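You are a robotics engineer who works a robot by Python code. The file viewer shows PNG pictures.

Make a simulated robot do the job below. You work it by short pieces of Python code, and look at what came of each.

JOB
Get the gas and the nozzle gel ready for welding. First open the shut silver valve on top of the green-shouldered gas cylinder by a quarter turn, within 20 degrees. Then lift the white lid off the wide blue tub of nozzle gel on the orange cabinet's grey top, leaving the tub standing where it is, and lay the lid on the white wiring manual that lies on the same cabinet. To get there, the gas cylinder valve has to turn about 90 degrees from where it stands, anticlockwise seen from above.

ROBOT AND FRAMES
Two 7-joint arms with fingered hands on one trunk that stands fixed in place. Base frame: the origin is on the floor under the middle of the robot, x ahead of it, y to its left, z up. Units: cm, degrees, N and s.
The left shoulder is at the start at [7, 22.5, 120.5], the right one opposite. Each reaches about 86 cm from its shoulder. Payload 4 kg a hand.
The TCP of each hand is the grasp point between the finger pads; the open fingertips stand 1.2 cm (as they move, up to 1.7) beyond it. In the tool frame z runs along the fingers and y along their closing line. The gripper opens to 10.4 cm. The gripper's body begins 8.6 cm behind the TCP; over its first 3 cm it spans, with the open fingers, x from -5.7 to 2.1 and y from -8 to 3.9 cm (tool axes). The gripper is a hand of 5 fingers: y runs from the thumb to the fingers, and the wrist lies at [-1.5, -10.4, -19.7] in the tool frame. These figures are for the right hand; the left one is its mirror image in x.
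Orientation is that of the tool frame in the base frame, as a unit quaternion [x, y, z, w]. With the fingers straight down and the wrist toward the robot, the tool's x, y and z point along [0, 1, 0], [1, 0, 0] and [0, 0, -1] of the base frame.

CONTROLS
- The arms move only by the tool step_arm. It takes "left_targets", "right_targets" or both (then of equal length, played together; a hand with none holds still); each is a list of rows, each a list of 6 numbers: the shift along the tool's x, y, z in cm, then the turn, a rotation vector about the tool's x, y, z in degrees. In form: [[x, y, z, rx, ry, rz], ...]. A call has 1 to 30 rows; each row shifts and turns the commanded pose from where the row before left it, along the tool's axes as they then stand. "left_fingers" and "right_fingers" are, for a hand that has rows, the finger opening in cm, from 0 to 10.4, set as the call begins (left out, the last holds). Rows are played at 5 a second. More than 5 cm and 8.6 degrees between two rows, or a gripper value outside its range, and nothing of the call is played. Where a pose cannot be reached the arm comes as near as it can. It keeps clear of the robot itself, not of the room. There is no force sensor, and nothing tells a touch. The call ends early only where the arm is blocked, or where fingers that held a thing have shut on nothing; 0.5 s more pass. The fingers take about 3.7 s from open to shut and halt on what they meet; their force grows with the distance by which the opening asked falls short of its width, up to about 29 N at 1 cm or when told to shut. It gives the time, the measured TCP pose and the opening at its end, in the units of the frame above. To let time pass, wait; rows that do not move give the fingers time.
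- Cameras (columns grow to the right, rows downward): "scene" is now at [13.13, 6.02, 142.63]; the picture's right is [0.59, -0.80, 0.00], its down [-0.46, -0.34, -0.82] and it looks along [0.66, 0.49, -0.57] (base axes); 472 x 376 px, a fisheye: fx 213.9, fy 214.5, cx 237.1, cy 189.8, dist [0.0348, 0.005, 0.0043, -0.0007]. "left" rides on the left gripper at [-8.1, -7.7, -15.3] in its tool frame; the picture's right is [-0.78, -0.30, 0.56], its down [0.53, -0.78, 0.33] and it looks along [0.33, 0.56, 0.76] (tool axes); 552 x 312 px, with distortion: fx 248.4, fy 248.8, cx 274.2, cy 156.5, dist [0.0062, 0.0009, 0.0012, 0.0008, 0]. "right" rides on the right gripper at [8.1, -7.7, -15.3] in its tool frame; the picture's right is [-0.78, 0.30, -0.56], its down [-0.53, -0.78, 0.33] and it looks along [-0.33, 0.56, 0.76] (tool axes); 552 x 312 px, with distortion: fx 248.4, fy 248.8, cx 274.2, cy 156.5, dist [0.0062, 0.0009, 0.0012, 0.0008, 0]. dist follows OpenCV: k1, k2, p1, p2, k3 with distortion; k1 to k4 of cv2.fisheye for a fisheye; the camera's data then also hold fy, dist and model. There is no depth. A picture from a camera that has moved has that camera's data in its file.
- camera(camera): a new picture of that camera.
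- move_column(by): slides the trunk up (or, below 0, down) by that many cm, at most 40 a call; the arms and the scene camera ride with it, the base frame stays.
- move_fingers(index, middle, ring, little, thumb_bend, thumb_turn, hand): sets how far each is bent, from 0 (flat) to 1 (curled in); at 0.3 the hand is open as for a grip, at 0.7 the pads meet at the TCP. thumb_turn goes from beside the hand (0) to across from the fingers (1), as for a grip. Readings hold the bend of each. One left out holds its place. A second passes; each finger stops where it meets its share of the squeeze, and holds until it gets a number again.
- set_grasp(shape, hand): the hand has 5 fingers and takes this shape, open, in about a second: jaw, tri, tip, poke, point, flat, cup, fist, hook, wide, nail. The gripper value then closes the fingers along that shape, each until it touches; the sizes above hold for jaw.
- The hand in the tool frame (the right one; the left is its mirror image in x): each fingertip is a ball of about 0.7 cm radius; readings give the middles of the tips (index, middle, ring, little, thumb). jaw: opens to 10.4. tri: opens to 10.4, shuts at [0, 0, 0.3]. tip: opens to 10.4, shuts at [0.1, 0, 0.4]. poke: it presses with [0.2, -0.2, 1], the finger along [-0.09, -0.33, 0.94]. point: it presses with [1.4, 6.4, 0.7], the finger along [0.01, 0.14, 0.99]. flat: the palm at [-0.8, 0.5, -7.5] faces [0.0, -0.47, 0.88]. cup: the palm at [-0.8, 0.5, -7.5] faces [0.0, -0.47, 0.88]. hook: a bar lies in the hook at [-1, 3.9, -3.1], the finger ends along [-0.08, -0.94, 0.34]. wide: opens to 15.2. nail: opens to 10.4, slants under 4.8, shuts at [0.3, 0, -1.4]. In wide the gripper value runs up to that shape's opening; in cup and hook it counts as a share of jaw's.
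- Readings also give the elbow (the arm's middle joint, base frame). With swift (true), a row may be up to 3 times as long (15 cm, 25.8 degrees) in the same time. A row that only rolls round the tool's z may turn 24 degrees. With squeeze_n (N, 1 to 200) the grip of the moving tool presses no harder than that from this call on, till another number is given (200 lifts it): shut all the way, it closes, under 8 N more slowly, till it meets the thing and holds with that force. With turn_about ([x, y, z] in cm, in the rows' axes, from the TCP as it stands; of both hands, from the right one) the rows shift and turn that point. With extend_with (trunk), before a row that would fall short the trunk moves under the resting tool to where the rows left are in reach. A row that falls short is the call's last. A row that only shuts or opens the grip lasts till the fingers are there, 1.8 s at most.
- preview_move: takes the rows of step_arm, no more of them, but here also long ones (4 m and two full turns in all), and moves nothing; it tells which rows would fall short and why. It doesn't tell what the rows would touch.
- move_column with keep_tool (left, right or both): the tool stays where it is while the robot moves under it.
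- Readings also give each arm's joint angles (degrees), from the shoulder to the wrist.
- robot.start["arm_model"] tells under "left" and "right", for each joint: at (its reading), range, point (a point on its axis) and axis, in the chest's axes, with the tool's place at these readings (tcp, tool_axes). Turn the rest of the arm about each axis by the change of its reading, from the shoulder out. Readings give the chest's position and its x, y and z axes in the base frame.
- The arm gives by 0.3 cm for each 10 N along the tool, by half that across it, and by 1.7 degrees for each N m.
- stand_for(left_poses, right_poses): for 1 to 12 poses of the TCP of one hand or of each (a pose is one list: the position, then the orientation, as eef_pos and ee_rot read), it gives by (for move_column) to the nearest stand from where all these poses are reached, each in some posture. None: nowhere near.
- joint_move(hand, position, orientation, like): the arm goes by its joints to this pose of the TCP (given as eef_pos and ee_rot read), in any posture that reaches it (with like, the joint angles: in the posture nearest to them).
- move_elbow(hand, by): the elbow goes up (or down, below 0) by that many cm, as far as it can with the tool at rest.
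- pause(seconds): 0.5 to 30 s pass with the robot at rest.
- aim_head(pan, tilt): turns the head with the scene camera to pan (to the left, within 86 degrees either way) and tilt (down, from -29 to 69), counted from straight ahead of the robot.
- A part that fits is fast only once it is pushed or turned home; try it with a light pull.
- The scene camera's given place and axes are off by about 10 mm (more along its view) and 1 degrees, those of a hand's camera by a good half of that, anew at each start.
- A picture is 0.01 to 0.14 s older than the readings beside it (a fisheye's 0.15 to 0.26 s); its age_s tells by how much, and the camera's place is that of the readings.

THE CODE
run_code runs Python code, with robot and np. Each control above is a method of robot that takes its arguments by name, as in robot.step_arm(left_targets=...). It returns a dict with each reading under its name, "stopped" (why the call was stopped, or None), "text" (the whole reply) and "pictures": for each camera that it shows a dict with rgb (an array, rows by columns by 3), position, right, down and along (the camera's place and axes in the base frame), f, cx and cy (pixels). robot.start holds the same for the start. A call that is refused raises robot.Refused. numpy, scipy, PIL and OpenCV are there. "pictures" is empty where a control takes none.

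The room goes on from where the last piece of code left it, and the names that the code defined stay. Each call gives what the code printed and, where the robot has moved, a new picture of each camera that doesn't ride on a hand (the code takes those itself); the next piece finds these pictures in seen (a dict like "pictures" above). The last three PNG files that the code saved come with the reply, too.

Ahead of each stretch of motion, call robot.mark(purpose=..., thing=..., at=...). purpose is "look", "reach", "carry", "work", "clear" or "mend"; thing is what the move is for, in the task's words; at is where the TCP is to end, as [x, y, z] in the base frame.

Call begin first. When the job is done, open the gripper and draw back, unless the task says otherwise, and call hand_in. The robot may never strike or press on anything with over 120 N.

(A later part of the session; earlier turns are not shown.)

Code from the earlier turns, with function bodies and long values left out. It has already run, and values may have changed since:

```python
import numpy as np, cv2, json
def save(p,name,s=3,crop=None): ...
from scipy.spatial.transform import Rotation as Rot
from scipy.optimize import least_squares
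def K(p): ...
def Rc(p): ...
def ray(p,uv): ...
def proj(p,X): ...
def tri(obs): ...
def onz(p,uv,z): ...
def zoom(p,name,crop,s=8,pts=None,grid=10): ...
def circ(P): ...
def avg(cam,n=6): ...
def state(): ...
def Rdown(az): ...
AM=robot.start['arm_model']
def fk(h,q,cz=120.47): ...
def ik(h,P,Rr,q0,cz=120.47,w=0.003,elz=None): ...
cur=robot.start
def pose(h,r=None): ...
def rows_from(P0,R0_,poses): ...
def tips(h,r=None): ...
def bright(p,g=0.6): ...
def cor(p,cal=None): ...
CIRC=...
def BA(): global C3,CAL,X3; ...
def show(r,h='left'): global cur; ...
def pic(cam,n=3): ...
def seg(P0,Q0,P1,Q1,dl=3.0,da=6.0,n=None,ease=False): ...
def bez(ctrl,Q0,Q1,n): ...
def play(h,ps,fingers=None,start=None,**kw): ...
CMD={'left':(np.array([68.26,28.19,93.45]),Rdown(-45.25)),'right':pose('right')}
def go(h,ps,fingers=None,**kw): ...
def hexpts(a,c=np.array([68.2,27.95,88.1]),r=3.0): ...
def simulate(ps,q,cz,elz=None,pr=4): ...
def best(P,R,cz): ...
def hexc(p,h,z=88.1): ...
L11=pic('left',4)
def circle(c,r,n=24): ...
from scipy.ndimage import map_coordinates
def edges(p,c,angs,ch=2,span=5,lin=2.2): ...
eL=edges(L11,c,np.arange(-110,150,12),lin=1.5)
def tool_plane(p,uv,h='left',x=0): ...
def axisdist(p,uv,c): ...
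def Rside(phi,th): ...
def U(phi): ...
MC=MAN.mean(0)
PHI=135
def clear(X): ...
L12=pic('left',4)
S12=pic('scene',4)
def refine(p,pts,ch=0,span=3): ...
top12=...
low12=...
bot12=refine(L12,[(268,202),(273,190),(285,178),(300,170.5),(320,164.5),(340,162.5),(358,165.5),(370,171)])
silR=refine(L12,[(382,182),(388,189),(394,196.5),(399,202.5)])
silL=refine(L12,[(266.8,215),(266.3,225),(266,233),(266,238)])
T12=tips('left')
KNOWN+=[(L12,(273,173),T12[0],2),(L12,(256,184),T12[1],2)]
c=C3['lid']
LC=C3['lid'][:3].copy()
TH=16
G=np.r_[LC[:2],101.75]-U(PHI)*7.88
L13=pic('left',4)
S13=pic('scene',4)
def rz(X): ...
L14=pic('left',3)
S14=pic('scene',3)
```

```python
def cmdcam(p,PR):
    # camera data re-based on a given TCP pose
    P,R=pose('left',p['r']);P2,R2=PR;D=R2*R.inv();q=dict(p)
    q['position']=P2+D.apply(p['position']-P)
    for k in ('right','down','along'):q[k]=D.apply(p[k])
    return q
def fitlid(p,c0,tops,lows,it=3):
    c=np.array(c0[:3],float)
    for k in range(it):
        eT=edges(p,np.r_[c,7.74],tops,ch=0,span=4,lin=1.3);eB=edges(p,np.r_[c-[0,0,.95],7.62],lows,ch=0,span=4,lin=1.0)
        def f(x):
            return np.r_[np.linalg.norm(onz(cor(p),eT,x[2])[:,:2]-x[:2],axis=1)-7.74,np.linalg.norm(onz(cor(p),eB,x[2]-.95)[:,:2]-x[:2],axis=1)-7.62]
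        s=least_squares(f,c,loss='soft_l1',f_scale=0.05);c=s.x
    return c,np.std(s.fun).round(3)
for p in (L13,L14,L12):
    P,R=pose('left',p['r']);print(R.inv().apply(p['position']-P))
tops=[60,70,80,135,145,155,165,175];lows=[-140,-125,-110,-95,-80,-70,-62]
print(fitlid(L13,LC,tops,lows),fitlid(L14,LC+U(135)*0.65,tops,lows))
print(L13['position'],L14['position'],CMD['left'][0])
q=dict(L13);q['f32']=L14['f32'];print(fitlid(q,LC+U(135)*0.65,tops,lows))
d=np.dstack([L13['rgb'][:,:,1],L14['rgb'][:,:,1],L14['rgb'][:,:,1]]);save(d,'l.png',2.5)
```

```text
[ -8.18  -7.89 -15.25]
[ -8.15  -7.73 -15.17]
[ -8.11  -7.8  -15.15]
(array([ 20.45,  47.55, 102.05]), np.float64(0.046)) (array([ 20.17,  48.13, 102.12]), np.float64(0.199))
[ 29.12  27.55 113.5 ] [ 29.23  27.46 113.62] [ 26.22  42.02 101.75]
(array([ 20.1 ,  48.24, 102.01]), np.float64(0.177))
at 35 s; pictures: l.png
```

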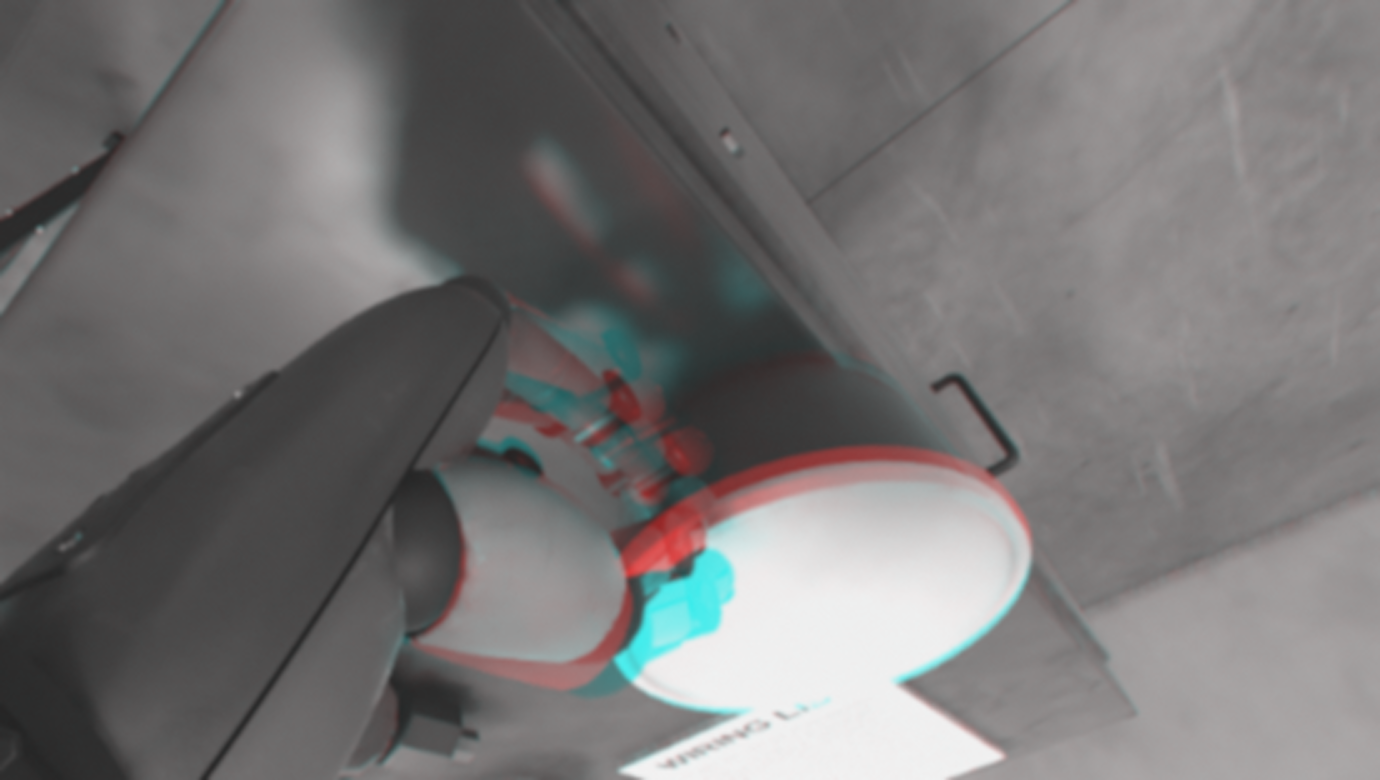

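```python
LC0=LC.copy();LC=LC0+[-0.37,0.69,0]
G=np.r_[LC[:2],101.72]-U(PHI)*7.82
robot.mark(purpose='mend',thing='white lid of the nozzle gel tub',at=G.tolist())
r=go('left',[CMD['left']]+seg(*CMD['left'],G,Rside(PHI,TH),n=2),fingers=2.4)
L15=pic('left',3);print(rz(tips('left')),fitlid(L15,LC,tops,lows))
r=go('left',[CMD['left']],fingers=0,squeeze_n=4)
L16=pic('left',3);S16=pic('scene',3)
print(rz(tips('left')))
for p,n in ((L15,'l0.png'),(L16,'l.png')):
    zoom(bright(p,0.8),n,(210,130,440,312),5,pts=proj(cor(p),circle(LC,7.74,48)+circle(LC-[0,0,.95],7.62,48)[30:]+list(tips('left',p['r']))))
zoom(bright(S16),'s.png',(240,200,320,275),12,pts=proj(cor(S16),tips('left')[[0,1,4]]))
```

```text
t 36.7 stopped None
left [ 25.81  42.83 101.76] y [ 0.2  -0.2  -0.96] z [-0.68  0.68 -0.28] az -44.6 w 2.54 q [89.7, 70.4, -120.0, 118.5, 78.6, -100.4, 6.4] el [19.72, 52.97, 131.41] cz 132.53
  bend [0.61, 0.6, 0.95, 0.96, 0.6, 1.0] tips [[-0.92, 1.85, 0.36], [0.93, 1.95, 0.34], [2.35, -0.68, -5.63], [3.68, -0.78, -6.26], [0.08, -2.07, 0.37]]
[[  7.98  99.88]
 [  8.04  99.79]
 [ 13.2  103.98]
 [ 14.06 104.25]
 [  6.84 103.65]] (array([ 20.14,  48.4 , 102.  ]), np.float64(0.186))
t 38.6 stopped None
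left [ 25.88  42.71 101.63] y [ 0.2  -0.2  -0.96] z [-0.68  0.68 -0.28] az -44.6 w 0.36 q [89.7, 70.4, -119.9, 118.6, 78.5, -100.4, 6.4] el [19.72, 52.97, 131.41] cz 132.5
  bend [0.7, 0.69, 0.98, 0.99, 0.68, 1.0] tips [[-0.91, 0.79, 0.26], [0.86, 0.81, 0.37], [2.41, -0.73, -5.97], [3.56, -0.84, -6.61], [-0.06, -1.1, 0.36]]
[[  7.92 100.8 ]
 [  7.82 100.75]
 [ 13.65 103.99]
 [ 14.46 104.28]
 [  7.25 102.59]]
at 39 s; pictures: scene, l0.png, l.png, s.png
```

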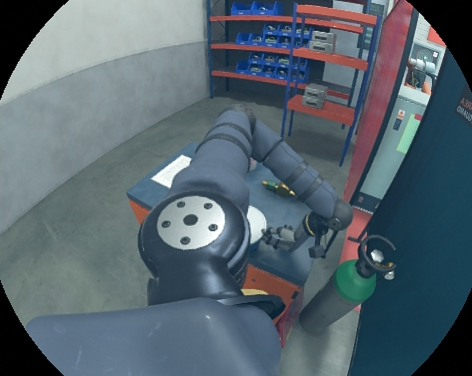

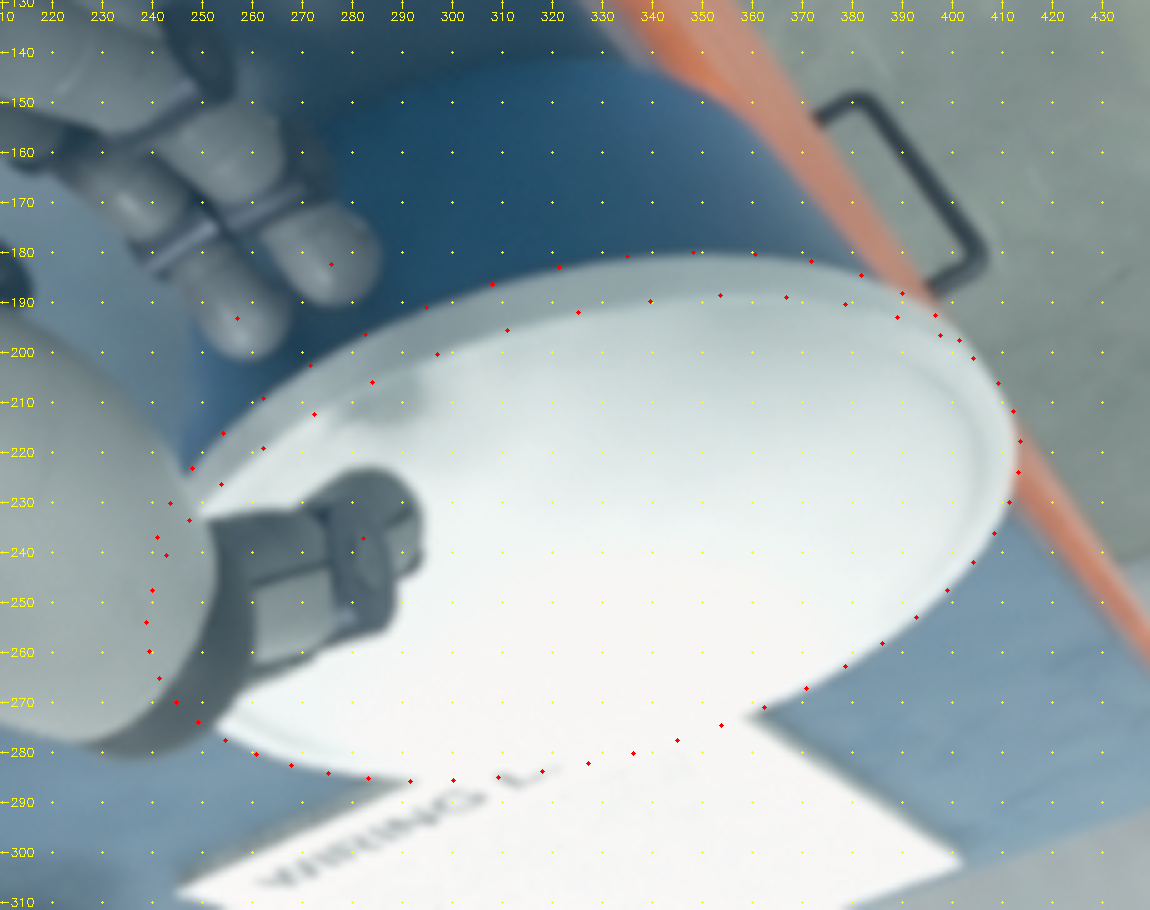

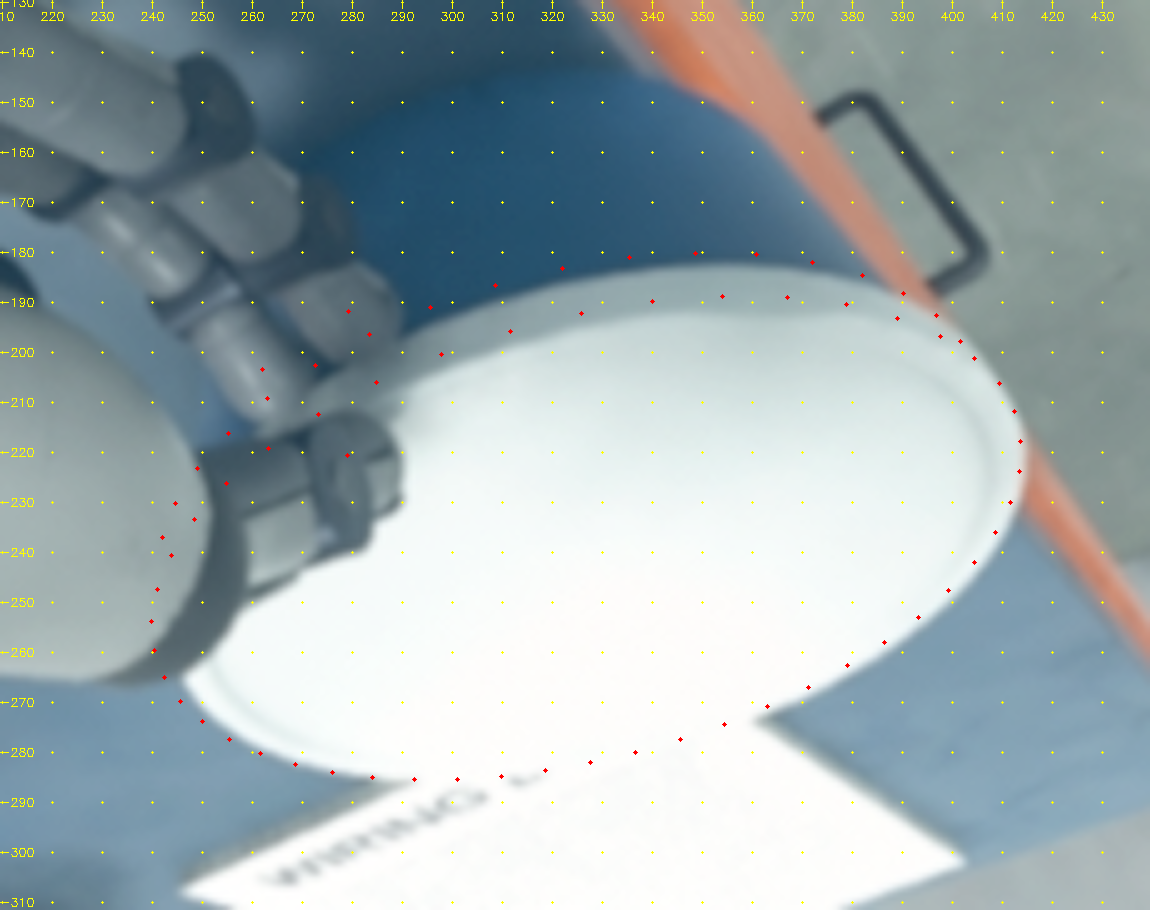

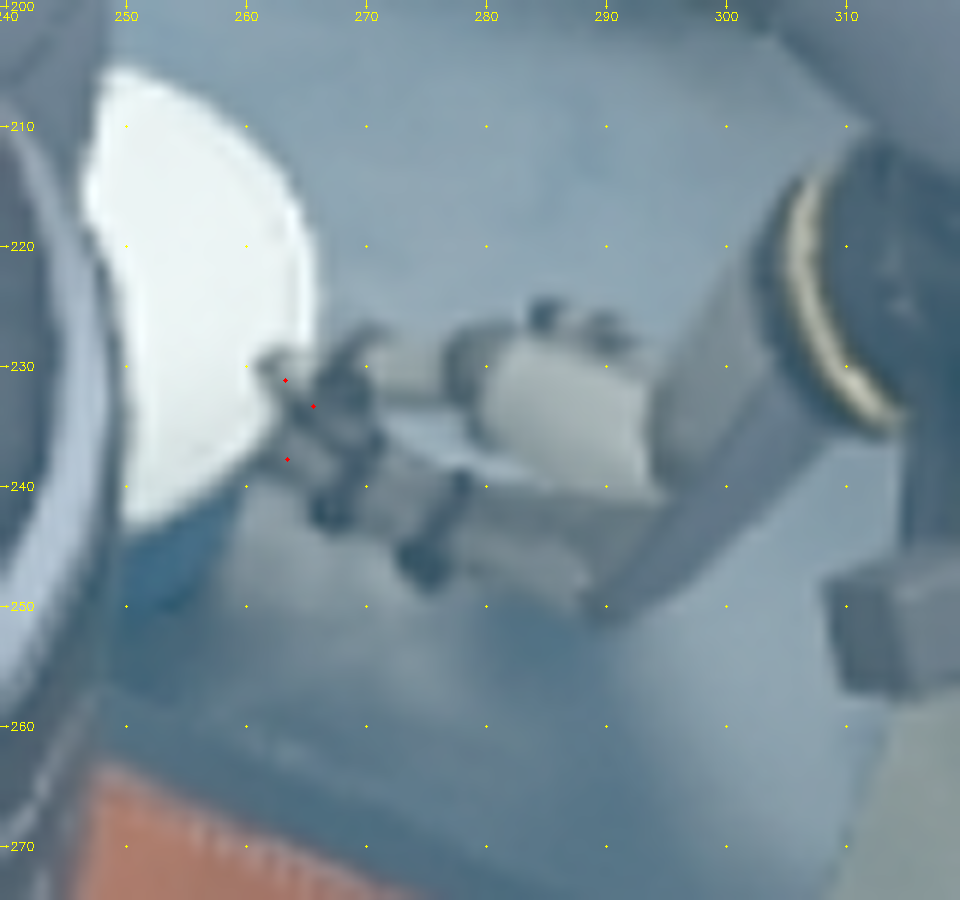

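```python
G2=G+[0,0,1.5]+U(PHI)*0.08
robot.mark(purpose='carry',thing='white lid of the nozzle gel tub',at=G2.tolist())
r=go('left',seg(*CMD['left'],G2,Rside(PHI,TH),n=3))
L17=pic('left',3);S17=pic('scene',3)
print(rz(tips('left')))
zoom(bright(L17,0.8),'l.png',(210,120,440,312),5)
zoom(bright(S17),'s.png',(240,195,320,275),12,pts=proj(cor(S17),tips('left')[[0,1,4]]))
```

```text
t 39.9 stopped None
left [ 25.63  42.93 103.36] y [ 0.2  -0.2  -0.96] z [-0.68  0.68 -0.28] az -44.6 w 0.41 q [91.3, 71.9, -118.8, 120.0, 79.5, -102.8, 5.9] el [18.87, 53.04, 131.77] cz 132.45
  bend [0.7, 0.68, 1.0, 1.0, 0.68, 1.0] tips [[-0.74, 0.77, 0.26], [0.95, 0.91, 0.5], [2.46, -0.64, -6.16], [3.67, -0.64, -6.82], [-0.01, -0.6, 0.2]]
[[  7.57 102.55]
 [  7.4  102.35]
 [ 13.53 105.69]
 [ 14.41 105.88]
 [  7.21 103.88]]
at 40 s; pictures: scene, l.png, s.png
```

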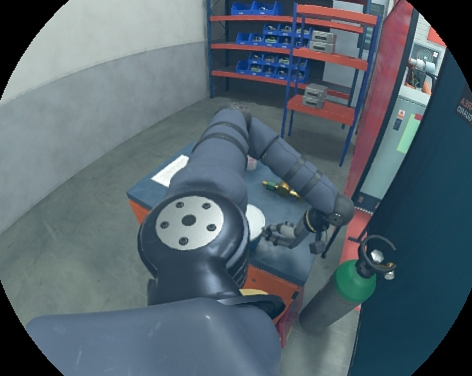

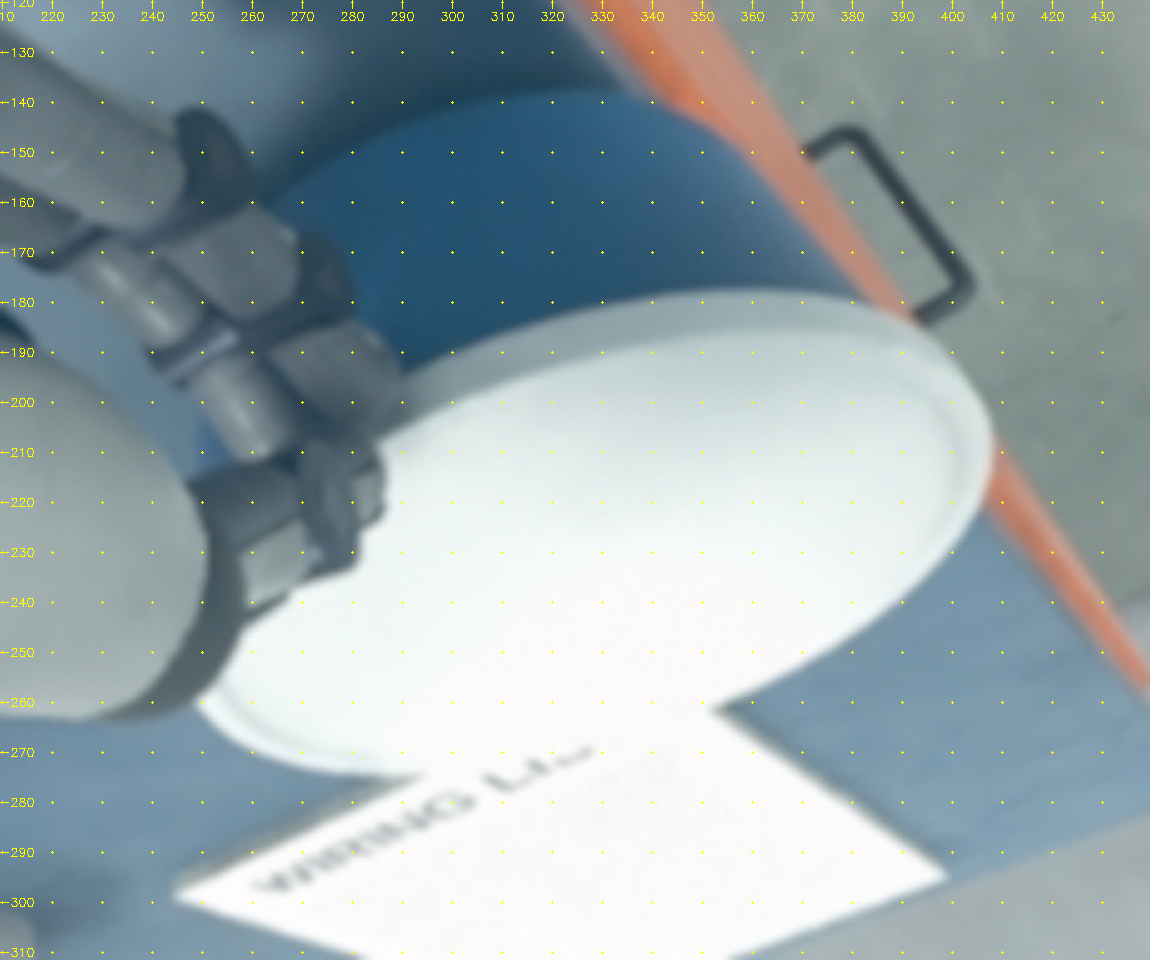

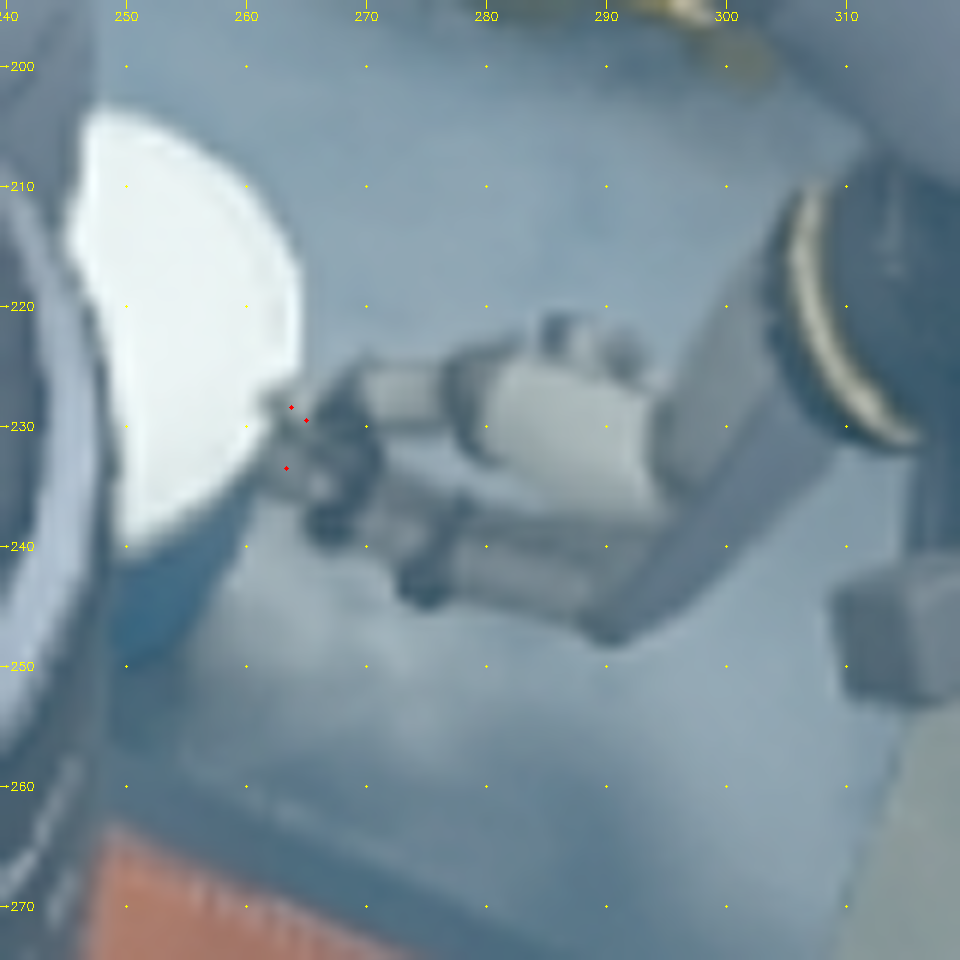

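```python
def circ3(c,n,r,N=720):
    n=np.array(n,float);n/=np.linalg.norm(n);a=np.cross([0,1,0],n);a/=np.linalg.norm(a);b=np.cross(n,a);t=np.linspace(0,2*np.pi,N,endpoint=False)
    return np.array(c)+r*(np.outer(np.cos(t),a)+np.outer(np.sin(t),b))
def cdist(pc,C,uvs):
    P=proj(pc,C);uvs=np.array(uvs);k=np.linalg.norm(P[None]-uvs[:,None],axis=2).argmin(1)
    t=P[(k+1)%len(P)]-P[k-1];t/=np.linalg.norm(t,axis=1)[:,None];d=uvs-P[k];return d[:,0]*t[:,1]-d[:,1]*t[:,0]
def fitlid3(obs,c0):
    def f(x):
        n=np.array([x[3],x[4],1.]);n/=np.linalg.norm(n);e=[]
        for p,top,low in obs:
            pc=cor(p)
            if top:e.append(cdist(pc,circ3(x[:3],n,7.74),top))
            if low:e.append(cdist(pc,circ3(x[:3]-.95*n,n,7.62),low))
        return np.concatenate(e)
    s=least_squares(f,np.r_[c0,0,0],loss='soft_l1',diff_step=None);n=np.r_[s.x[3:],1];n/=np.linalg.norm(n)
    print('centre',s.x[:3],'tilt',np.degrees(np.arccos(n[2])).round(1),'toward',np.degrees(np.arctan2(n[1],n[0])).round(0),'rms',s.fun.std().round(2));return s.x[:3],n
top17=refine(L17,[(251,263),(260,269.5),(275,273.5),(290,274.5)])+refine(L17,[(358,258.5),(375,249.5),(390,239),(401,227.5),(408,213)])+refine(L17,[(293,204.5),(305,198.5),(320,193),(340,188),(360,186),(380,186.5)],span=2)
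low17=refine(L17,[(295,193),(310,186.5),(325,181.5),(342,178),(360,177),(378,179),(396,186),(404,195)])
c17,n17=fitlid3([(L17,top17,low17)],LC)
top16=refine(L16,[(249,268),(258,277),(272,282.5),(286,285)])+refine(L16,[(365,271),(380,262.5),(395,251),(406,239.5),(414.5,224)])+refine(L16,[(297,205),(308,200.5),(320,197),(340,193),(360,192),(380,193)],span=2)
low16=refine(L16,[(295,194.5),(310,189),(325,185),(342,182.5),(360,182),(378,184.5),(399,194),(409,204)])
c16,n16=fitlid3([(L16,top16,low16)],LC)
for p,c,n,nm in ((L16,c16,n16,'l0.png'),(L17,c17,n17,'l.png')):
    zoom(bright(p,0.7),nm,(240,120,420,230),6,pts=proj(cor(p),circ3(c-7.4*n,n,6.55,72)[36:]),grid=0)
zoom(bright(L17,0.7),'l2.png',(240,120,420,230),6,pts=proj(cor(L17),circ3(c16-7.4*n16,n16,6.55,72)[36:]),grid=0)
```

```text
centre [ 19.68  48.86 102.54] tilt 4.7 toward 140.0 rms 0.45
centre [ 19.92  48.56 102.04] tilt 0.3 toward 97.0 rms 0.54
at 40 s; pictures: l0.png, l.png, l2.png
```

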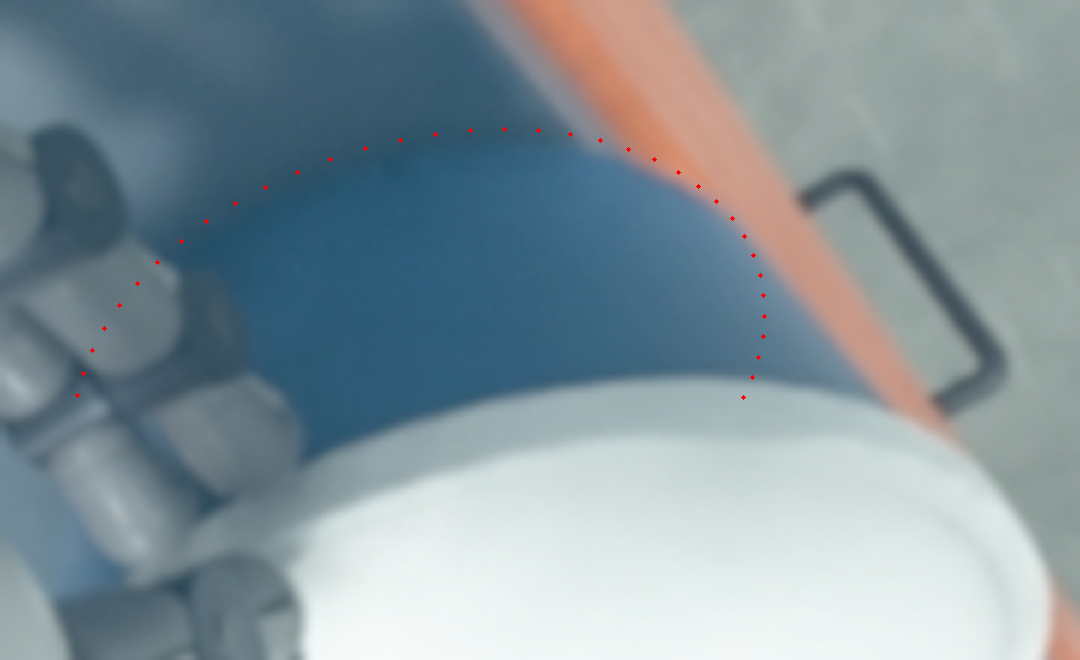

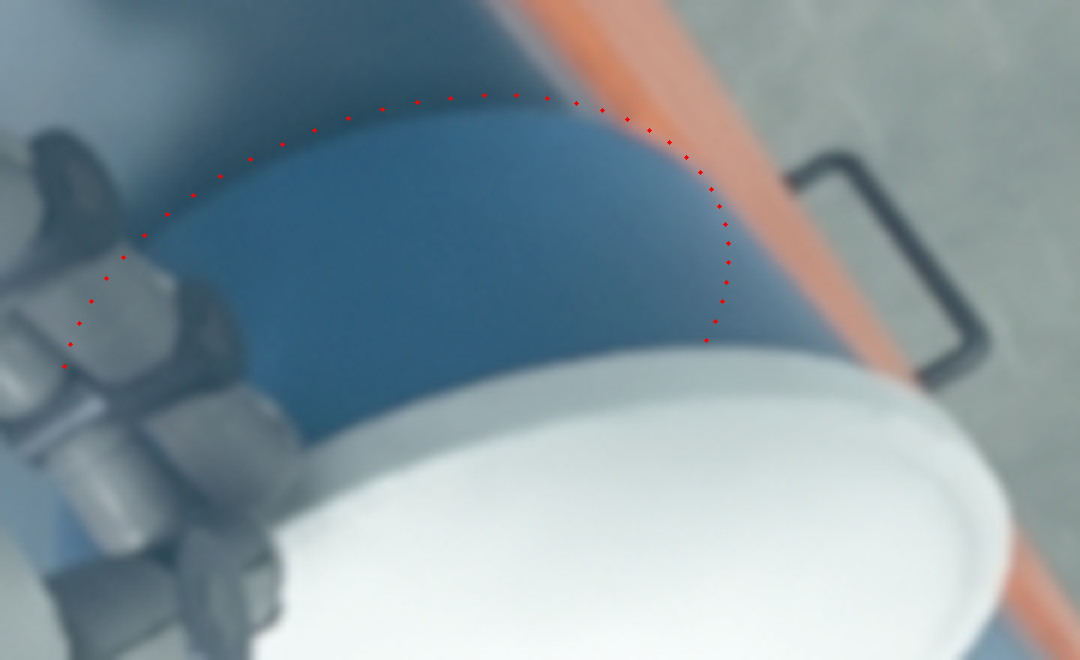

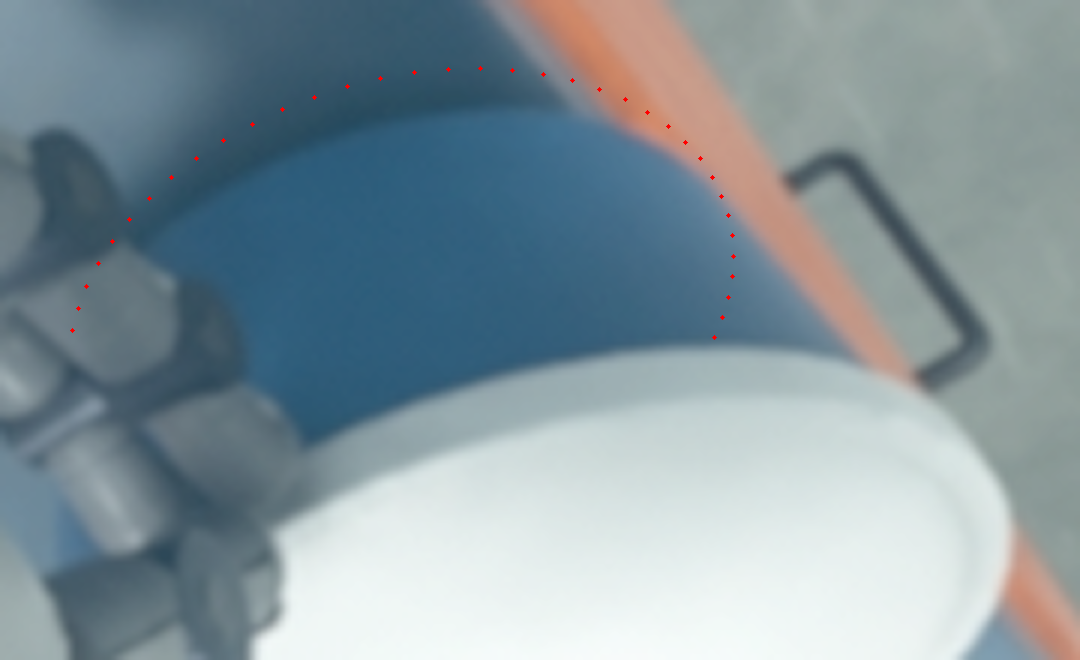

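```python
for p,s,top,low,c in ((L16,S16,top16,low16,c16),(L17,S17,top17,low17,c17)):
    cc,n=fitlid3([(p,top,low)],LC)
    C=circ3(cc,n,7.74,36);uv=proj(cor(s),C[[0,1,2,3,4,5,6]]);e=refine(s,uv,span=3)
    cc,n=fitlid3([(p,top,low),(s,e,None)],LC)
    d=tips('left',p['r'])[[0,1,4]]-cc;print('   tips r,h',np.linalg.norm(np.cross(d,n),axis=1),d@n)
    print('   fk',fk('left',np.array(p['r']['left_joint angles']),132.45)[0],p['position'],s['position'])
rgR=np.array(AM['right']['range'])
def Rtop(phi,th,roll=0):   # palm down: tool z pitched th below the horizontal, y upward
    u=U(phi);k=np.array([0,0,1.]);t=np.radians(th);z=u*np.cos(t)-k*np.sin(t);y=u*np.sin(t)+k*np.cos(t)
    return Rot.from_matrix(np.c_[np.cross(y,z),y,z])
TC=np.array([20.0,48.5,101.6]);tipR=np.array([0,5.9,0.35])
for cz in (132.5,122,114):
  for az in (-95,-80,-65,-50):
    for th in (48,60):
        R=Rtop(az+180,th);P=TC+U(az)*8.35-R.apply(tipR)
        q,e,pts=ik('right',P,R,np.array([70,-10,-80,70,-90,30,-90.]),cz)
        print(cz,az,th,q.round(0),round(e,2),pts[3],pts[5])
```

```text
centre [ 19.92  48.56 102.04] tilt 0.3 toward 97.0 rms 0.54
centre [ 19.96  48.51 102.07] tilt 0.4 toward 91.0 rms 0.58
   tips r,h [8.29 8.2  7.64] [-1.32 -1.36  0.48]
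   fk [ 25.86  42.81 101.71] [ 28.86  28.22 113.37] [  7.54   9.15 153.3 ]
centre [ 19.68  48.86 102.54] tilt 4.7 toward 140.0 rms 0.45
centre [ 19.67  48.86 102.53] tilt 4.7 toward 140.0 rms 0.44
   tips r,h [8.38 8.2  8.14] [-0.67 -0.86  0.68]
   fk [ 25.73  42.96 103.26] [ 28.94  28.34 114.87] [  7.51   9.22 153.3 ]
132.5 -95 48 [  26.   -7.  -88.   91. -162.   20. -170.] 2.41 [ 21.13 -16.26 103.26] [ 21.11  14.69 105.86]
132.5 -95 60 [  26.  -11.  -86.   96. -162.   41. -170.] 1.42 [ 21.13 -14.17 103.78] [ 20.19  16.03 110.99]
132.5 -80 48 [  51.  -10. -104.   83. -155.    2. -153.] 0.0 [ 31.58 -14.8  111.76] [ 27.37  15.35 105.58]
132.5 -80 60 [  64.  -14. -109.   87. -151.   14. -141.] 0.0 [ 35.07 -12.39 118.22] [ 27.13  16.71 110.81]
132.5 -65 48 [  68.  -21. -120.   63. -157.  -27. -131.] 0.01 [ 34.59  -8.99 120.24] [ 35.69  18.38 105.58]
132.5 -65 60 [  78.  -21. -121.   73. -162.  -16. -119.] 1.34 [ 36.37  -9.01 125.48] [ 34.76  18.19 110.57]
132.5 -50 48 [  71.  -21. -122.   57. -162.  -42. -126.] 5.7 [ 35.28  -9.02 121.87] [ 40.17  17.42 106.33]
132.5 -50 60 [  81.  -21. -124.   66. -162.  -34. -122.] 6.49 [ 36.66  -9.07 126.69] [ 39.74  17.35 110.65]
122 -95 48 [  26.  -12.  -82.  104. -162.   39. -170.] 1.73 [ 21.5  -13.91  93.54] [ 20.41  14.58 105.86]
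122 -95 60 [  45.  -16.  -89.  106. -162.   53. -147.] 0.39 [ 29.21 -11.26 100.22] [ 19.03  16.03 111.02]
122 -80 48 [  62.  -10.  -99.   96. -154.   13. -142.] 0.0 [ 35.28 -14.67 106.75] [ 27.37  15.35 105.58]
122 -80 60 [  80.  -15. -103.   97. -143.   20. -135.] 0.0 [ 37.77 -12.02 115.89] [ 27.13  16.71 110.81]
122 -65 48 [  85.  -19. -116.   77. -143.  -22. -131.] 0.0 [ 37.35  -9.84 118.45] [ 35.69  18.38 105.58]
122 -65 60 [  95.  -21. -115.   81. -162.  -15. -105.] 0.43 [ 37.11  -8.92 123.82] [ 35.06  19.17 110.71]
122 -50 48 [  84.  -21. -116.   64. -162.  -42. -116.] 3.83 [ 36.88  -8.93 117.9 ] [ 41.35  19.27 105.66]
122 -50 60 [  95.  -21. -118.   71. -162.  -36. -110.] 4.99 [ 37.14  -8.97 123.64] [ 40.62  18.92 110.4 ]
114 -95 48 [  28.  -18.  -76.  110. -162.   52. -170.] 1.08 [ 21.6  -10.14  87.01] [ 19.71  14.55 105.77]
114 -95 60 [  86.  -21.  -94.  109. -155.   49. -110.] 0.0 [ 37.12  -9.01 111.77] [ 18.65  15.95 110.81]
114 -80 48 [  73.  -11.  -94.  101. -149.   19. -136.] 0.0 [ 37.59 -13.97 104.77] [ 27.37  15.35 105.58]
114 -80 60 [  93.  -15.  -97.  100. -132.   21. -133.] 0.0 [ 38.31 -11.92 115.27] [ 27.12  16.71 110.81]
114 -65 48 [  96.  -18. -111.   83. -141.  -19. -125.] 0.0 [ 37.73 -10.57 116.66] [ 35.69  18.38 105.58]
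114 -65 60 [ 109.  -21. -112.   83. -155.  -18. -100.] 0.01 [ 35.73  -8.88 123.12] [ 35.1   19.63 110.81]
114 -50 48 [  93.  -21. -111.   66. -162.  -42. -108.] 2.83 [ 37.12  -8.87 114.98] [ 41.86  20.33 105.48]
114 -50 60 [ 105.  -21. -114.   71. -162.  -39. -101.] 4.05 [ 36.33  -8.9  121.01] [ 40.93  19.93 110.4 ]
at 40 s; pictures: none, as the robot has not moved
```

```python
TC=np.array([20.05,48.45,101.75])
for cz in (132.5,124):
  for az,th in ((-80,52),(-80,62),(-72,55)):
    for adv in (0,3.5):
      for elz in (cz-24,cz-14,cz-4):
        R=Rtop(az+180,th);P=TC+U(az)*(8.35-adv)-R.apply(tipR)+[0,0,adv*.6]
        q,e,pts=ik('right',P,R,np.array([70,-10,-100,85,-140,15,-135.]),cz,elz=elz)
        print(cz,az,th,adv,q.round(0),round(e,2),pts[3])
for cz in (132.5,124):
    print('left',cz)
    A=TC+U(100)*9+[0,0,2.6];Pl=MC-U(25)*6.5+[0,0,2.3]
    ps=seg(*CMD['left'],TC+[0,0,9],Rside(205,25),n=4)+seg(TC+[0,0,9],Rside(205,25),A,Rside(280,20),n=4)+seg(A+[0,0,4],Rside(280,15),Pl+[0,0,7],Rside(25,20),n=8)+[(Pl,Rside(25,33))]
    simulate(ps,np.array(cur['left_joint angles']),cz,pr=2)
print(robot.preview_move(left_targets=rows_from(*CMD['left'],ps))['text'][:300])
R=Rtop(100,56);P=TC+U(-80)*8.35-R.apply(tipR)
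psR=seg(*CMD['right'],P+U(-80)*4,R,n=12)+[(P,R),(P+[0,0,2],R),(P+[0,0,2]+U(100)*3.5,R)]
print(robot.preview_move(right_targets=rows_from(*CMD['right'],psR))['text'])
```

```text
132.5 -80 52 0 [  52.  -10. -102.   85. -137.    9. -170.] 0.02 [ 31.9  -14.75 112.16]
132.5 -80 52 0 [  56.  -11. -106.   85. -162.    6. -140.] 0.02 [ 33.15 -14.18 114.05]
132.5 -80 52 0 [  56.  -11. -106.   85. -162.    6. -140.] 0.07 [ 33.2  -14.14 114.13]
132.5 -80 52 3.5 [  52.  -16. -101.   81. -135.   11. -170.] 0.03 [ 31.44 -11.43 113.17]
132.5 -80 52 3.5 [  58.  -17. -106.   81. -162.    7. -136.] 0.01 [ 33.01 -10.71 115.81]
132.5 -80 52 3.5 [  59.  -18. -107.   81. -162.    7. -136.] 0.06 [ 33.05 -10.67 115.91]
132.5 -80 62 0 [  55.  -12. -100.   88. -133.   23. -170.] 0.03 [ 32.9  -13.45 114.03]
132.5 -80 62 0 [  65.  -15. -108.   88. -145.   16. -147.] 0.0 [ 35.22 -12.19 118.68]
132.5 -80 62 0 [  72.  -17. -114.   88. -162.   13. -122.] 0.04 [ 36.13 -10.95 121.93]
132.5 -80 62 3.5 [  56.  -19.  -98.   83. -131.   25. -170.] 0.04 [ 32.36 -10.04 115.31]
132.5 -80 62 3.5 [  64.  -20. -105.   83. -136.   19. -155.] 0.0 [ 34.1   -9.26 118.91]
132.5 -80 62 3.5 [  68.  -21. -108.   83. -141.   16. -146.] 0.06 [ 34.68  -8.83 120.62]
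132.5 -72 55 0 [  70.  -17. -115.   77. -162.   -7. -126.] 0.05 [ 35.77 -11.07 120.86]
132.5 -72 55 0 [  70.  -17. -115.   77. -162.   -7. -126.] 0.01 [ 35.78 -11.04 120.92]
132.5 -72 55 0 [  77.  -21. -123.   77. -115.  -13. -164.] 0.01 [ 36.19  -9.05 124.69]
132.5 -72 55 3.5 [  70.  -21. -114.   76. -162.   -5. -124.] 0.82 [ 35.14  -8.9  121.67]
132.5 -72 55 3.5 [  71.  -21. -114.   76. -162.   -5. -124.] 0.82 [ 35.16  -8.9  121.72]
132.5 -72 55 3.5 [  71.  -21. -114.   76. -162.   -5. -124.] 0.82 [ 35.18  -8.9  121.76]
124 -80 52 0 [  54.  -10.  -93.   95. -135.   22. -170.] 0.03 [ 33.05 -14.82 105.13]
124 -80 52 0 [  65.  -11. -101.   95. -152.   15. -142.] 0.0 [ 35.78 -14.16 110.  ]
124 -80 52 0 [  68.  -12. -104.   95. -162.   13. -128.] 0.05 [ 36.49 -13.74 111.86]
124 -80 52 3.5 [  55.  -16.  -91.   90. -133.   24. -170.] 0.03 [ 32.54 -11.26 106.24]
124 -80 52 3.5 [  64.  -17.  -98.   90. -143.   17. -151.] 0.0 [ 34.81 -10.91 110.35]
124 -80 52 3.5 [  73.  -18. -104.   90. -162.   13. -122.] 0.03 [ 36.12 -10.15 114.34]
124 -80 62 0 [  58.  -13.  -89.   96. -130.   36. -170.] 0.04 [ 33.82 -12.99 107.15]
124 -80 62 0 [  65.  -13.  -94.   96. -131.   30. -162.] 0.0 [ 35.58 -12.86 110.44]
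124 -80 62 0 [  83.  -17. -107.   96. -147.   17. -126.] 0.0 [ 37.75 -11.14 119.59]
124 -80 62 3.5 [  60.  -20.  -88.   90. -128.   37. -170.] 0.05 [ 33.23  -9.44 108.64]
124 -80 62 3.5 [  64.  -20.  -91.   90. -128.   34. -166.] 0.0 [ 34.22  -9.46 110.48]
124 -80 62 3.5 [  79.  -21. -101.   90. -132.   22. -145.] 0.03 [ 36.44  -8.78 117.75]
124 -72 55 0 [  82.  -16. -111.   87. -162.   -2. -116.] 0.09 [ 37.76 -11.45 118.97]
124 -72 55 0 [  82.  -16. -111.   87. -162.   -2. -116.] 0.04 [ 37.77 -11.42 119.05]
124 -72 55 0 [  83.  -17. -112.   87. -140.   -3. -136.] 0.0 [ 37.78 -11.2  119.64]
124 -72 55 3.5 [  83.  -21. -108.   84. -105.    2. -170.] 0.73 [ 36.82  -8.84 119.71]
124 -72 55 3.5 [  83.  -21. -109.   84. -105.    1. -170.] 0.72 [ 36.84  -8.84 119.86]
124 -72 55 3.5 [  84.  -21. -109.   84. -105.    1. -170.] 0.72 [ 36.86  -8.84 120.01]
left 132.5
    [ 22.9   45.63 106.98] [ 101.   88. -118.  113.   91. -106.   17.] 0.0 [ 10.03  55.47 132.16]
    [ 20.05  48.45 110.75] [ 103.  105. -107.  107.   99. -112.   30.] 0.0 [  0.61  54.92 130.37]
    [ 19.27  52.88 107.55] [  98.  112. -108.   91.  108. -102.   42.] 0.0 [ -3.58  53.81 130.44]
    [ 18.49  57.31 104.35] [  98.  120. -113.   81.  117.  -91.   58.] 0.0 [ -7.85  51.95 129.62]
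    [ 14.41  63.34 107.39] [  94.  128. -108.   73.  126.  -90.   67.] 0.0 [-11.67  49.78 130.56]
    [ 10.33  69.37 106.42] [  94.  134. -108.   69.  129.  -81.   79.] 0.0 [-14.64  47.46 130.3 ]
    [  6.26  75.4  105.46] [  92.  139. -110.   68.  132.  -67.   94.] 0.0 [-16.48  45.79 131.03]
    [  2.18  81.43 104.5 ] [  88.  139. -114.   68.  134.  -50.  114.] 0.0 [-16.83  45.48 132.42]
    [ 2.18 81.43 97.5 ] [  89.  130. -123.   62.  127.  -49.  120.] 0.0 [-13.15  48.76 131.6 ]
left 124
    [ 22.9   45.63 106.98] [ 138.   83. -145.  113.  100. -113.   18.] 2.8 [ 11.52  55.2  126.57]
    [ 20.05  48.45 110.75] [  58.  107.  -59.  107.  112. -113.   29.] 0.01 [  0.57  54.57 129.2 ]
    [ 19.27  52.88 107.55] [  58.  115.  -73.   93.  123. -100.   40.] 0.0 [ -3.19  53.23 130.99]
    [ 18.49  57.31 104.35] [ 61. 122. -88.  85. 136. -87.  54.] 0.0 [ -6.62  51.67 131.77]
    [ 14.41  63.34 107.39] [ 62. 129. -94.  75. 148. -87.  61.] 0.0 [ -9.96  49.56 132.77]
    [ 10.33  69.37 106.42] [  65.  134. -102.   72.  154.  -77.   72.] 0.0 [-12.62  47.64 132.91]
    [  6.26  75.4  105.46] [  65.  138. -107.   71.  159.  -64.   87.] 0.0 [-14.22  46.14 133.34]
    [  2.18  81.43 104.5 ] [  63.  139. -110.   72.  161.  -48.  104.] 0.0 [-14.26  45.78 134.12]
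    [ 2.18 81.43 97.5 ] [  60.  130. -116.   68.  156.  -47.  111.] 0.0 [-10.4   49.15 133.13]
every row is in reach
left fingertips at the last pose, as now bent (base frame): [[1.7, 82.2, 97.0], [2.5, 80.7, 96.7], [-1.2, 77.2, 101.6], [-1.1, 75.9, 102.0], [2.6, 81.7, 98.1]]
every row is in reach
right fingertips at the last pose, as now bent (base frame): [[20.3, 43.6, 104.0], [22.0, 44.0, 103.9], [23.7, 44.1, 104.3], [25.4, 43.1, 105.7], [22.6, 34.1, 97.5]]
at 40 s; pictures: scene
```

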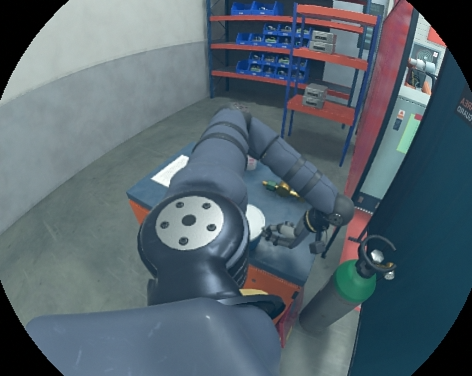

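```python
P0,Q0=CMD['left'];u=U(PHI)
ps=[(P0-u*a-[0,0,b],Q0) for a,b in ((.08,.3),(.2,.6),(.34,.9),(.5,1.2),(1.1,1.3),(2.0,1.0))]
robot.mark(purpose='mend',thing='blue tub of nozzle gel',at=ps[-1][0].tolist())
r=go('left',ps)
L18=pic('left',3);S18=pic('scene',3)
def autolid(p,c,n=(0,0,1),tops=(),lows=(),it=2,span=3):
    n=np.array(n,float)
    for k in range(it):
        def ed(cc,r,groups):
            C=circ3(cc,n,r,360);out=[]
            for g in groups:
                uv=proj(cor(p),C[np.array(g)%360]);ok=(uv[:,1]<307)&(uv[:,1]>4)&(uv[:,0]>4)&(uv[:,0]<547)
                if ok.sum()>1:out+=refine(p,uv[ok],span=span)
            return out
        t=ed(c,7.74,tops);l=ed(c-.95*n,7.62,lows);c,n=fitlid3([(p,t,l)],c)
    return c,n,t+l
c18,n18,e=autolid(L18,c16,tops=[range(45,80,8),range(135,180,10),range(-110,-60,10)],lows=[range(-155,-35,12)])
zoom(bright(L18,0.8),'l.png',(210,120,440,312),5,pts=e)
```

```text
t 41.7 stopped stopped in row 6 (left hand): the held thing left the tool; the commanded pose is now the measured one
left [ 27.1   41.47 102.25] y [ 0.2  -0.19 -0.96] z [-0.68  0.68 -0.27] az -43.5 w 0.0 q [89.3, 67.3, -118.2, 117.3, 80.5, -101.6, 8.0] el [21.33, 52.53, 131.58] cz 132.45
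  bend [0.7, 0.71, 0.95, 0.96, 0.7, 1.0] tips [[-0.88, 0.44, 0.31], [0.82, 0.42, 0.44], [2.46, -0.68, -5.6], [3.64, -0.8, -6.19], [0.09, -0.57, 0.26]]
centre [ 19.97  48.48 102.11] tilt 0.1 toward -9.0 rms 0.59
centre [ 19.98  48.46 102.12] tilt 0.1 toward 16.0 rms 0.59
at 42 s; pictures: scene, l.png
```

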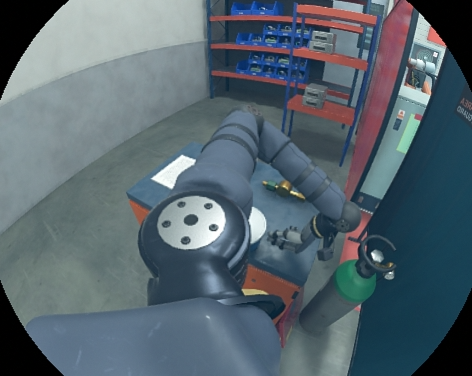

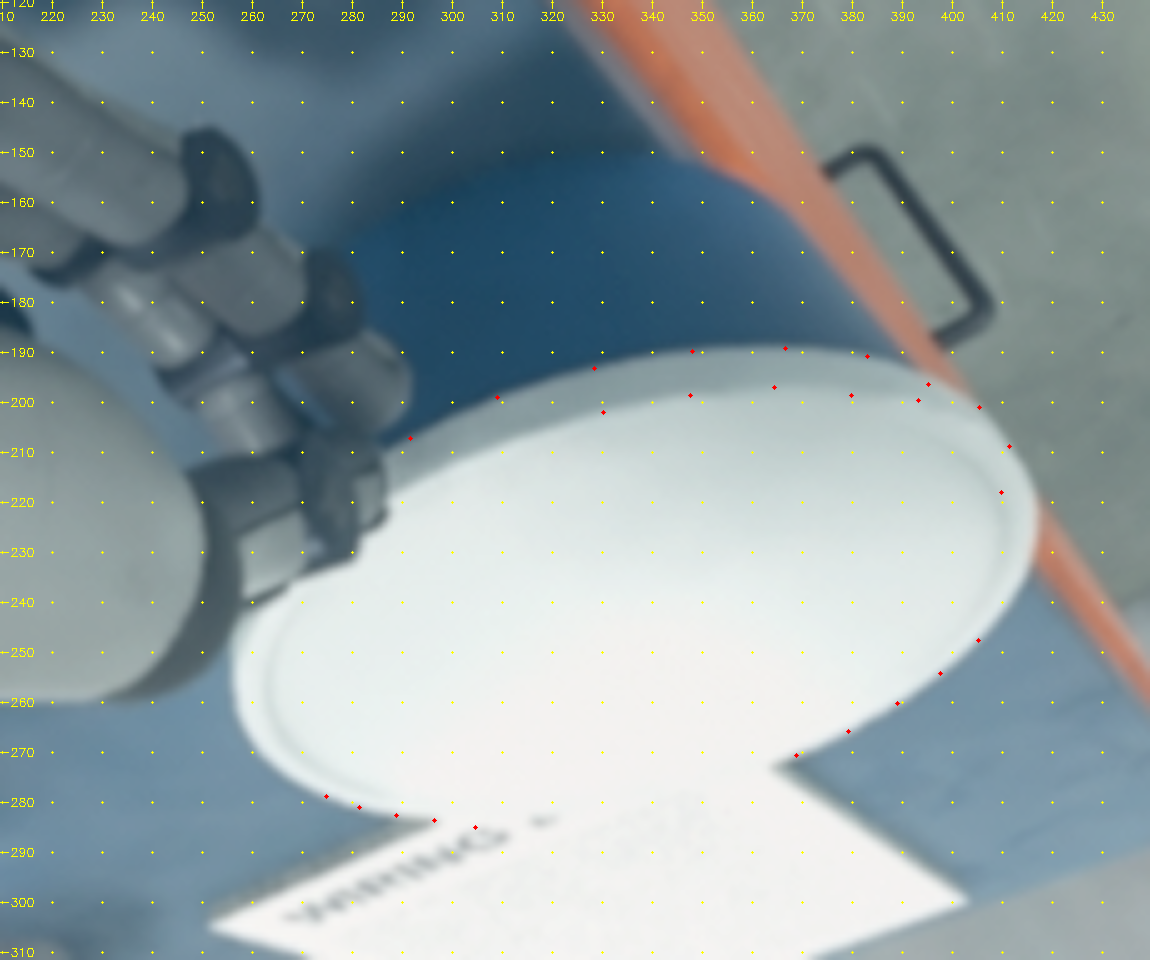

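```python
LC=np.array([19.98,48.46,102.1]);AX=98.;ux=U(AX)
RL=Rside(AX+180,20);RR=Rtop(AX,60)
tipL=np.array([0.03,2.68,0.42]);tipR=np.array([-0.25,5.85,0.38]);ZC=101.75
def PLf(r,z=ZC): return np.r_[LC[:2],z]+ux*r-RL.apply(tipL)
def PRf(r,z=ZC): return np.r_[LC[:2],z]-ux*r-RR.apply(tipR)
N=26
P0,Q0=CMD['left'];PLe=PLf(9.8);r0=np.linalg.norm(P0[:2]-LC[:2]);r1=np.linalg.norm(PLe[:2]-LC[:2])
ts=np.linspace(0,1,N+1)[1:];ts=0.5*ts+0.5*(0.5-0.5*np.cos(np.pi*ts));psL=[]
for t in ts:
    ph=135.4+(AX+180-135.4)*t
    psL.append((np.r_[LC[:2],P0[2]+(PLe[2]-P0[2])*t+3*np.sin(np.pi*t)]-U(ph)*(r0+(r1-r0)*t+0.8*np.sin(np.pi*t)),Rside(ph,16+4*t+8*np.sin(np.pi*t))))
psL[-1]=(PLe,RL)
CMD['right']=pose('right');Pr,Qr=CMD['right'];PRe=PRf(10.3)
psR=bez([Pr,Pr+[-8,2,-18],PRe-ux*12+[4,0,4],PRe],Qr,RR,N)
def body(h,P,R):
    s=1 if h=='right' else -1
    return P+R.apply([[0,0,0],[0,5,0],[0,-5,0],[-2*s,2,-8],[8.1*s,-7.7,-15.3],[-1.5*s,-10.4,-19.7]])
dmin=[np.linalg.norm(body('left',*a)[:,None]-body('right',*b)[None],axis=2).min().round(0) for a,b in zip(psL,psR)];print(min(dmin))
rowsL=rows_from(*CMD['left'],psL);rowsR=rows_from(*CMD['right'],psR)
for R_ in (rowsL,rowsR):R_=np.array(R_);print(np.linalg.norm(R_[:,:3],axis=1).max(),np.linalg.norm(R_[:,3:],axis=1).max())
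extra=lambda f,R,s:[(f(8.1),R),(f(8.1,ZC+2.5),R),(f(8.1+s*3.2,ZC+2.5),R),(f(8.1+s*3.2,ZC+.7),R)]
t=robot.preview_move(left_targets=rows_from(*CMD['left'],psL+extra(PLf,RL,1)),right_targets=rows_from(*CMD['right'],psR+extra(PRf,RR,-1)))['text'];print(t)
def go2(psL,psR,**kw):
    r=robot.step_arm(left_targets=rows_from(*CMD['left'],psL),right_targets=rows_from(*CMD['right'],psR),**kw);show(r,'both')
    for h,ps in (('left',psL),('right',psR)):CMD[h]=ps[-1] if r['stopped'] is None else pose(h)
    return r
assert t.startswith('every row') and min(dmin)>13
robot.mark(purpose='reach',thing='white lid of the nozzle gel tub',at=PLf(8.1).tolist())
r=go2(psL,psR,left_fingers=4.0,squeeze_n=200)
L19=pic('left',3);S19=pic('scene',3);R19=pic('right',3)
def lidpts(c,n=(0,0,1),N=48):n=np.array(n,float);return list(circ3(c,n,7.74,N))+list(circ3(c-.95*n,n,7.62,N))
zoom(bright(L19,0.8),'l.png',(190,100,450,312),4,pts=proj(cor(L19),lidpts(LC)+list(tips('left'))+list(tips('right'))))
zoom(bright(R19,0.8),'r.png',(60,0,400,280),4,pts=proj(cor(R19),lidpts(LC)+list(tips('left'))+list(tips('right'))),grid=20)
```

```text
20.0
1.2900737563601843 7.045547371282483
3.1654094382230937 4.997592661912378
right hand would fall short: row 29 (row 29: the arm would meet the robot's body; short by 0.8 cm and 0.0 degrees; the last pose is in reach with the trunk moved by -10.0 cm; with extend_with the robot looks for a place from which the rows are in reach)
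left fingertips at the last pose, as now bent (base frame): [[19.4, 59.1, 104.5], [17.8, 58.8, 104.6], [15.3, 63.7, 107.7], [14.1, 64.1, 108.0], [18.6, 58.6, 105.5]]
right fingertips at the last pose, as now bent (base frame): [[19.9, 43.5, 102.5], [21.6, 43.9, 102.5], [23.3, 43.9, 102.8], [24.9, 43.0, 104.4], [21.9, 33.6, 96.7]]
Traceback (most recent call last):
  File "code40", line 28, in <module>
    assert t.startswith('every row') and min(dmin)>13
           ^^^^^^^^^^^^^^^^^^^^^^^^^^^^^^^^^^^^^^^^^^
AssertionError
at 42 s; pictures: scene
```

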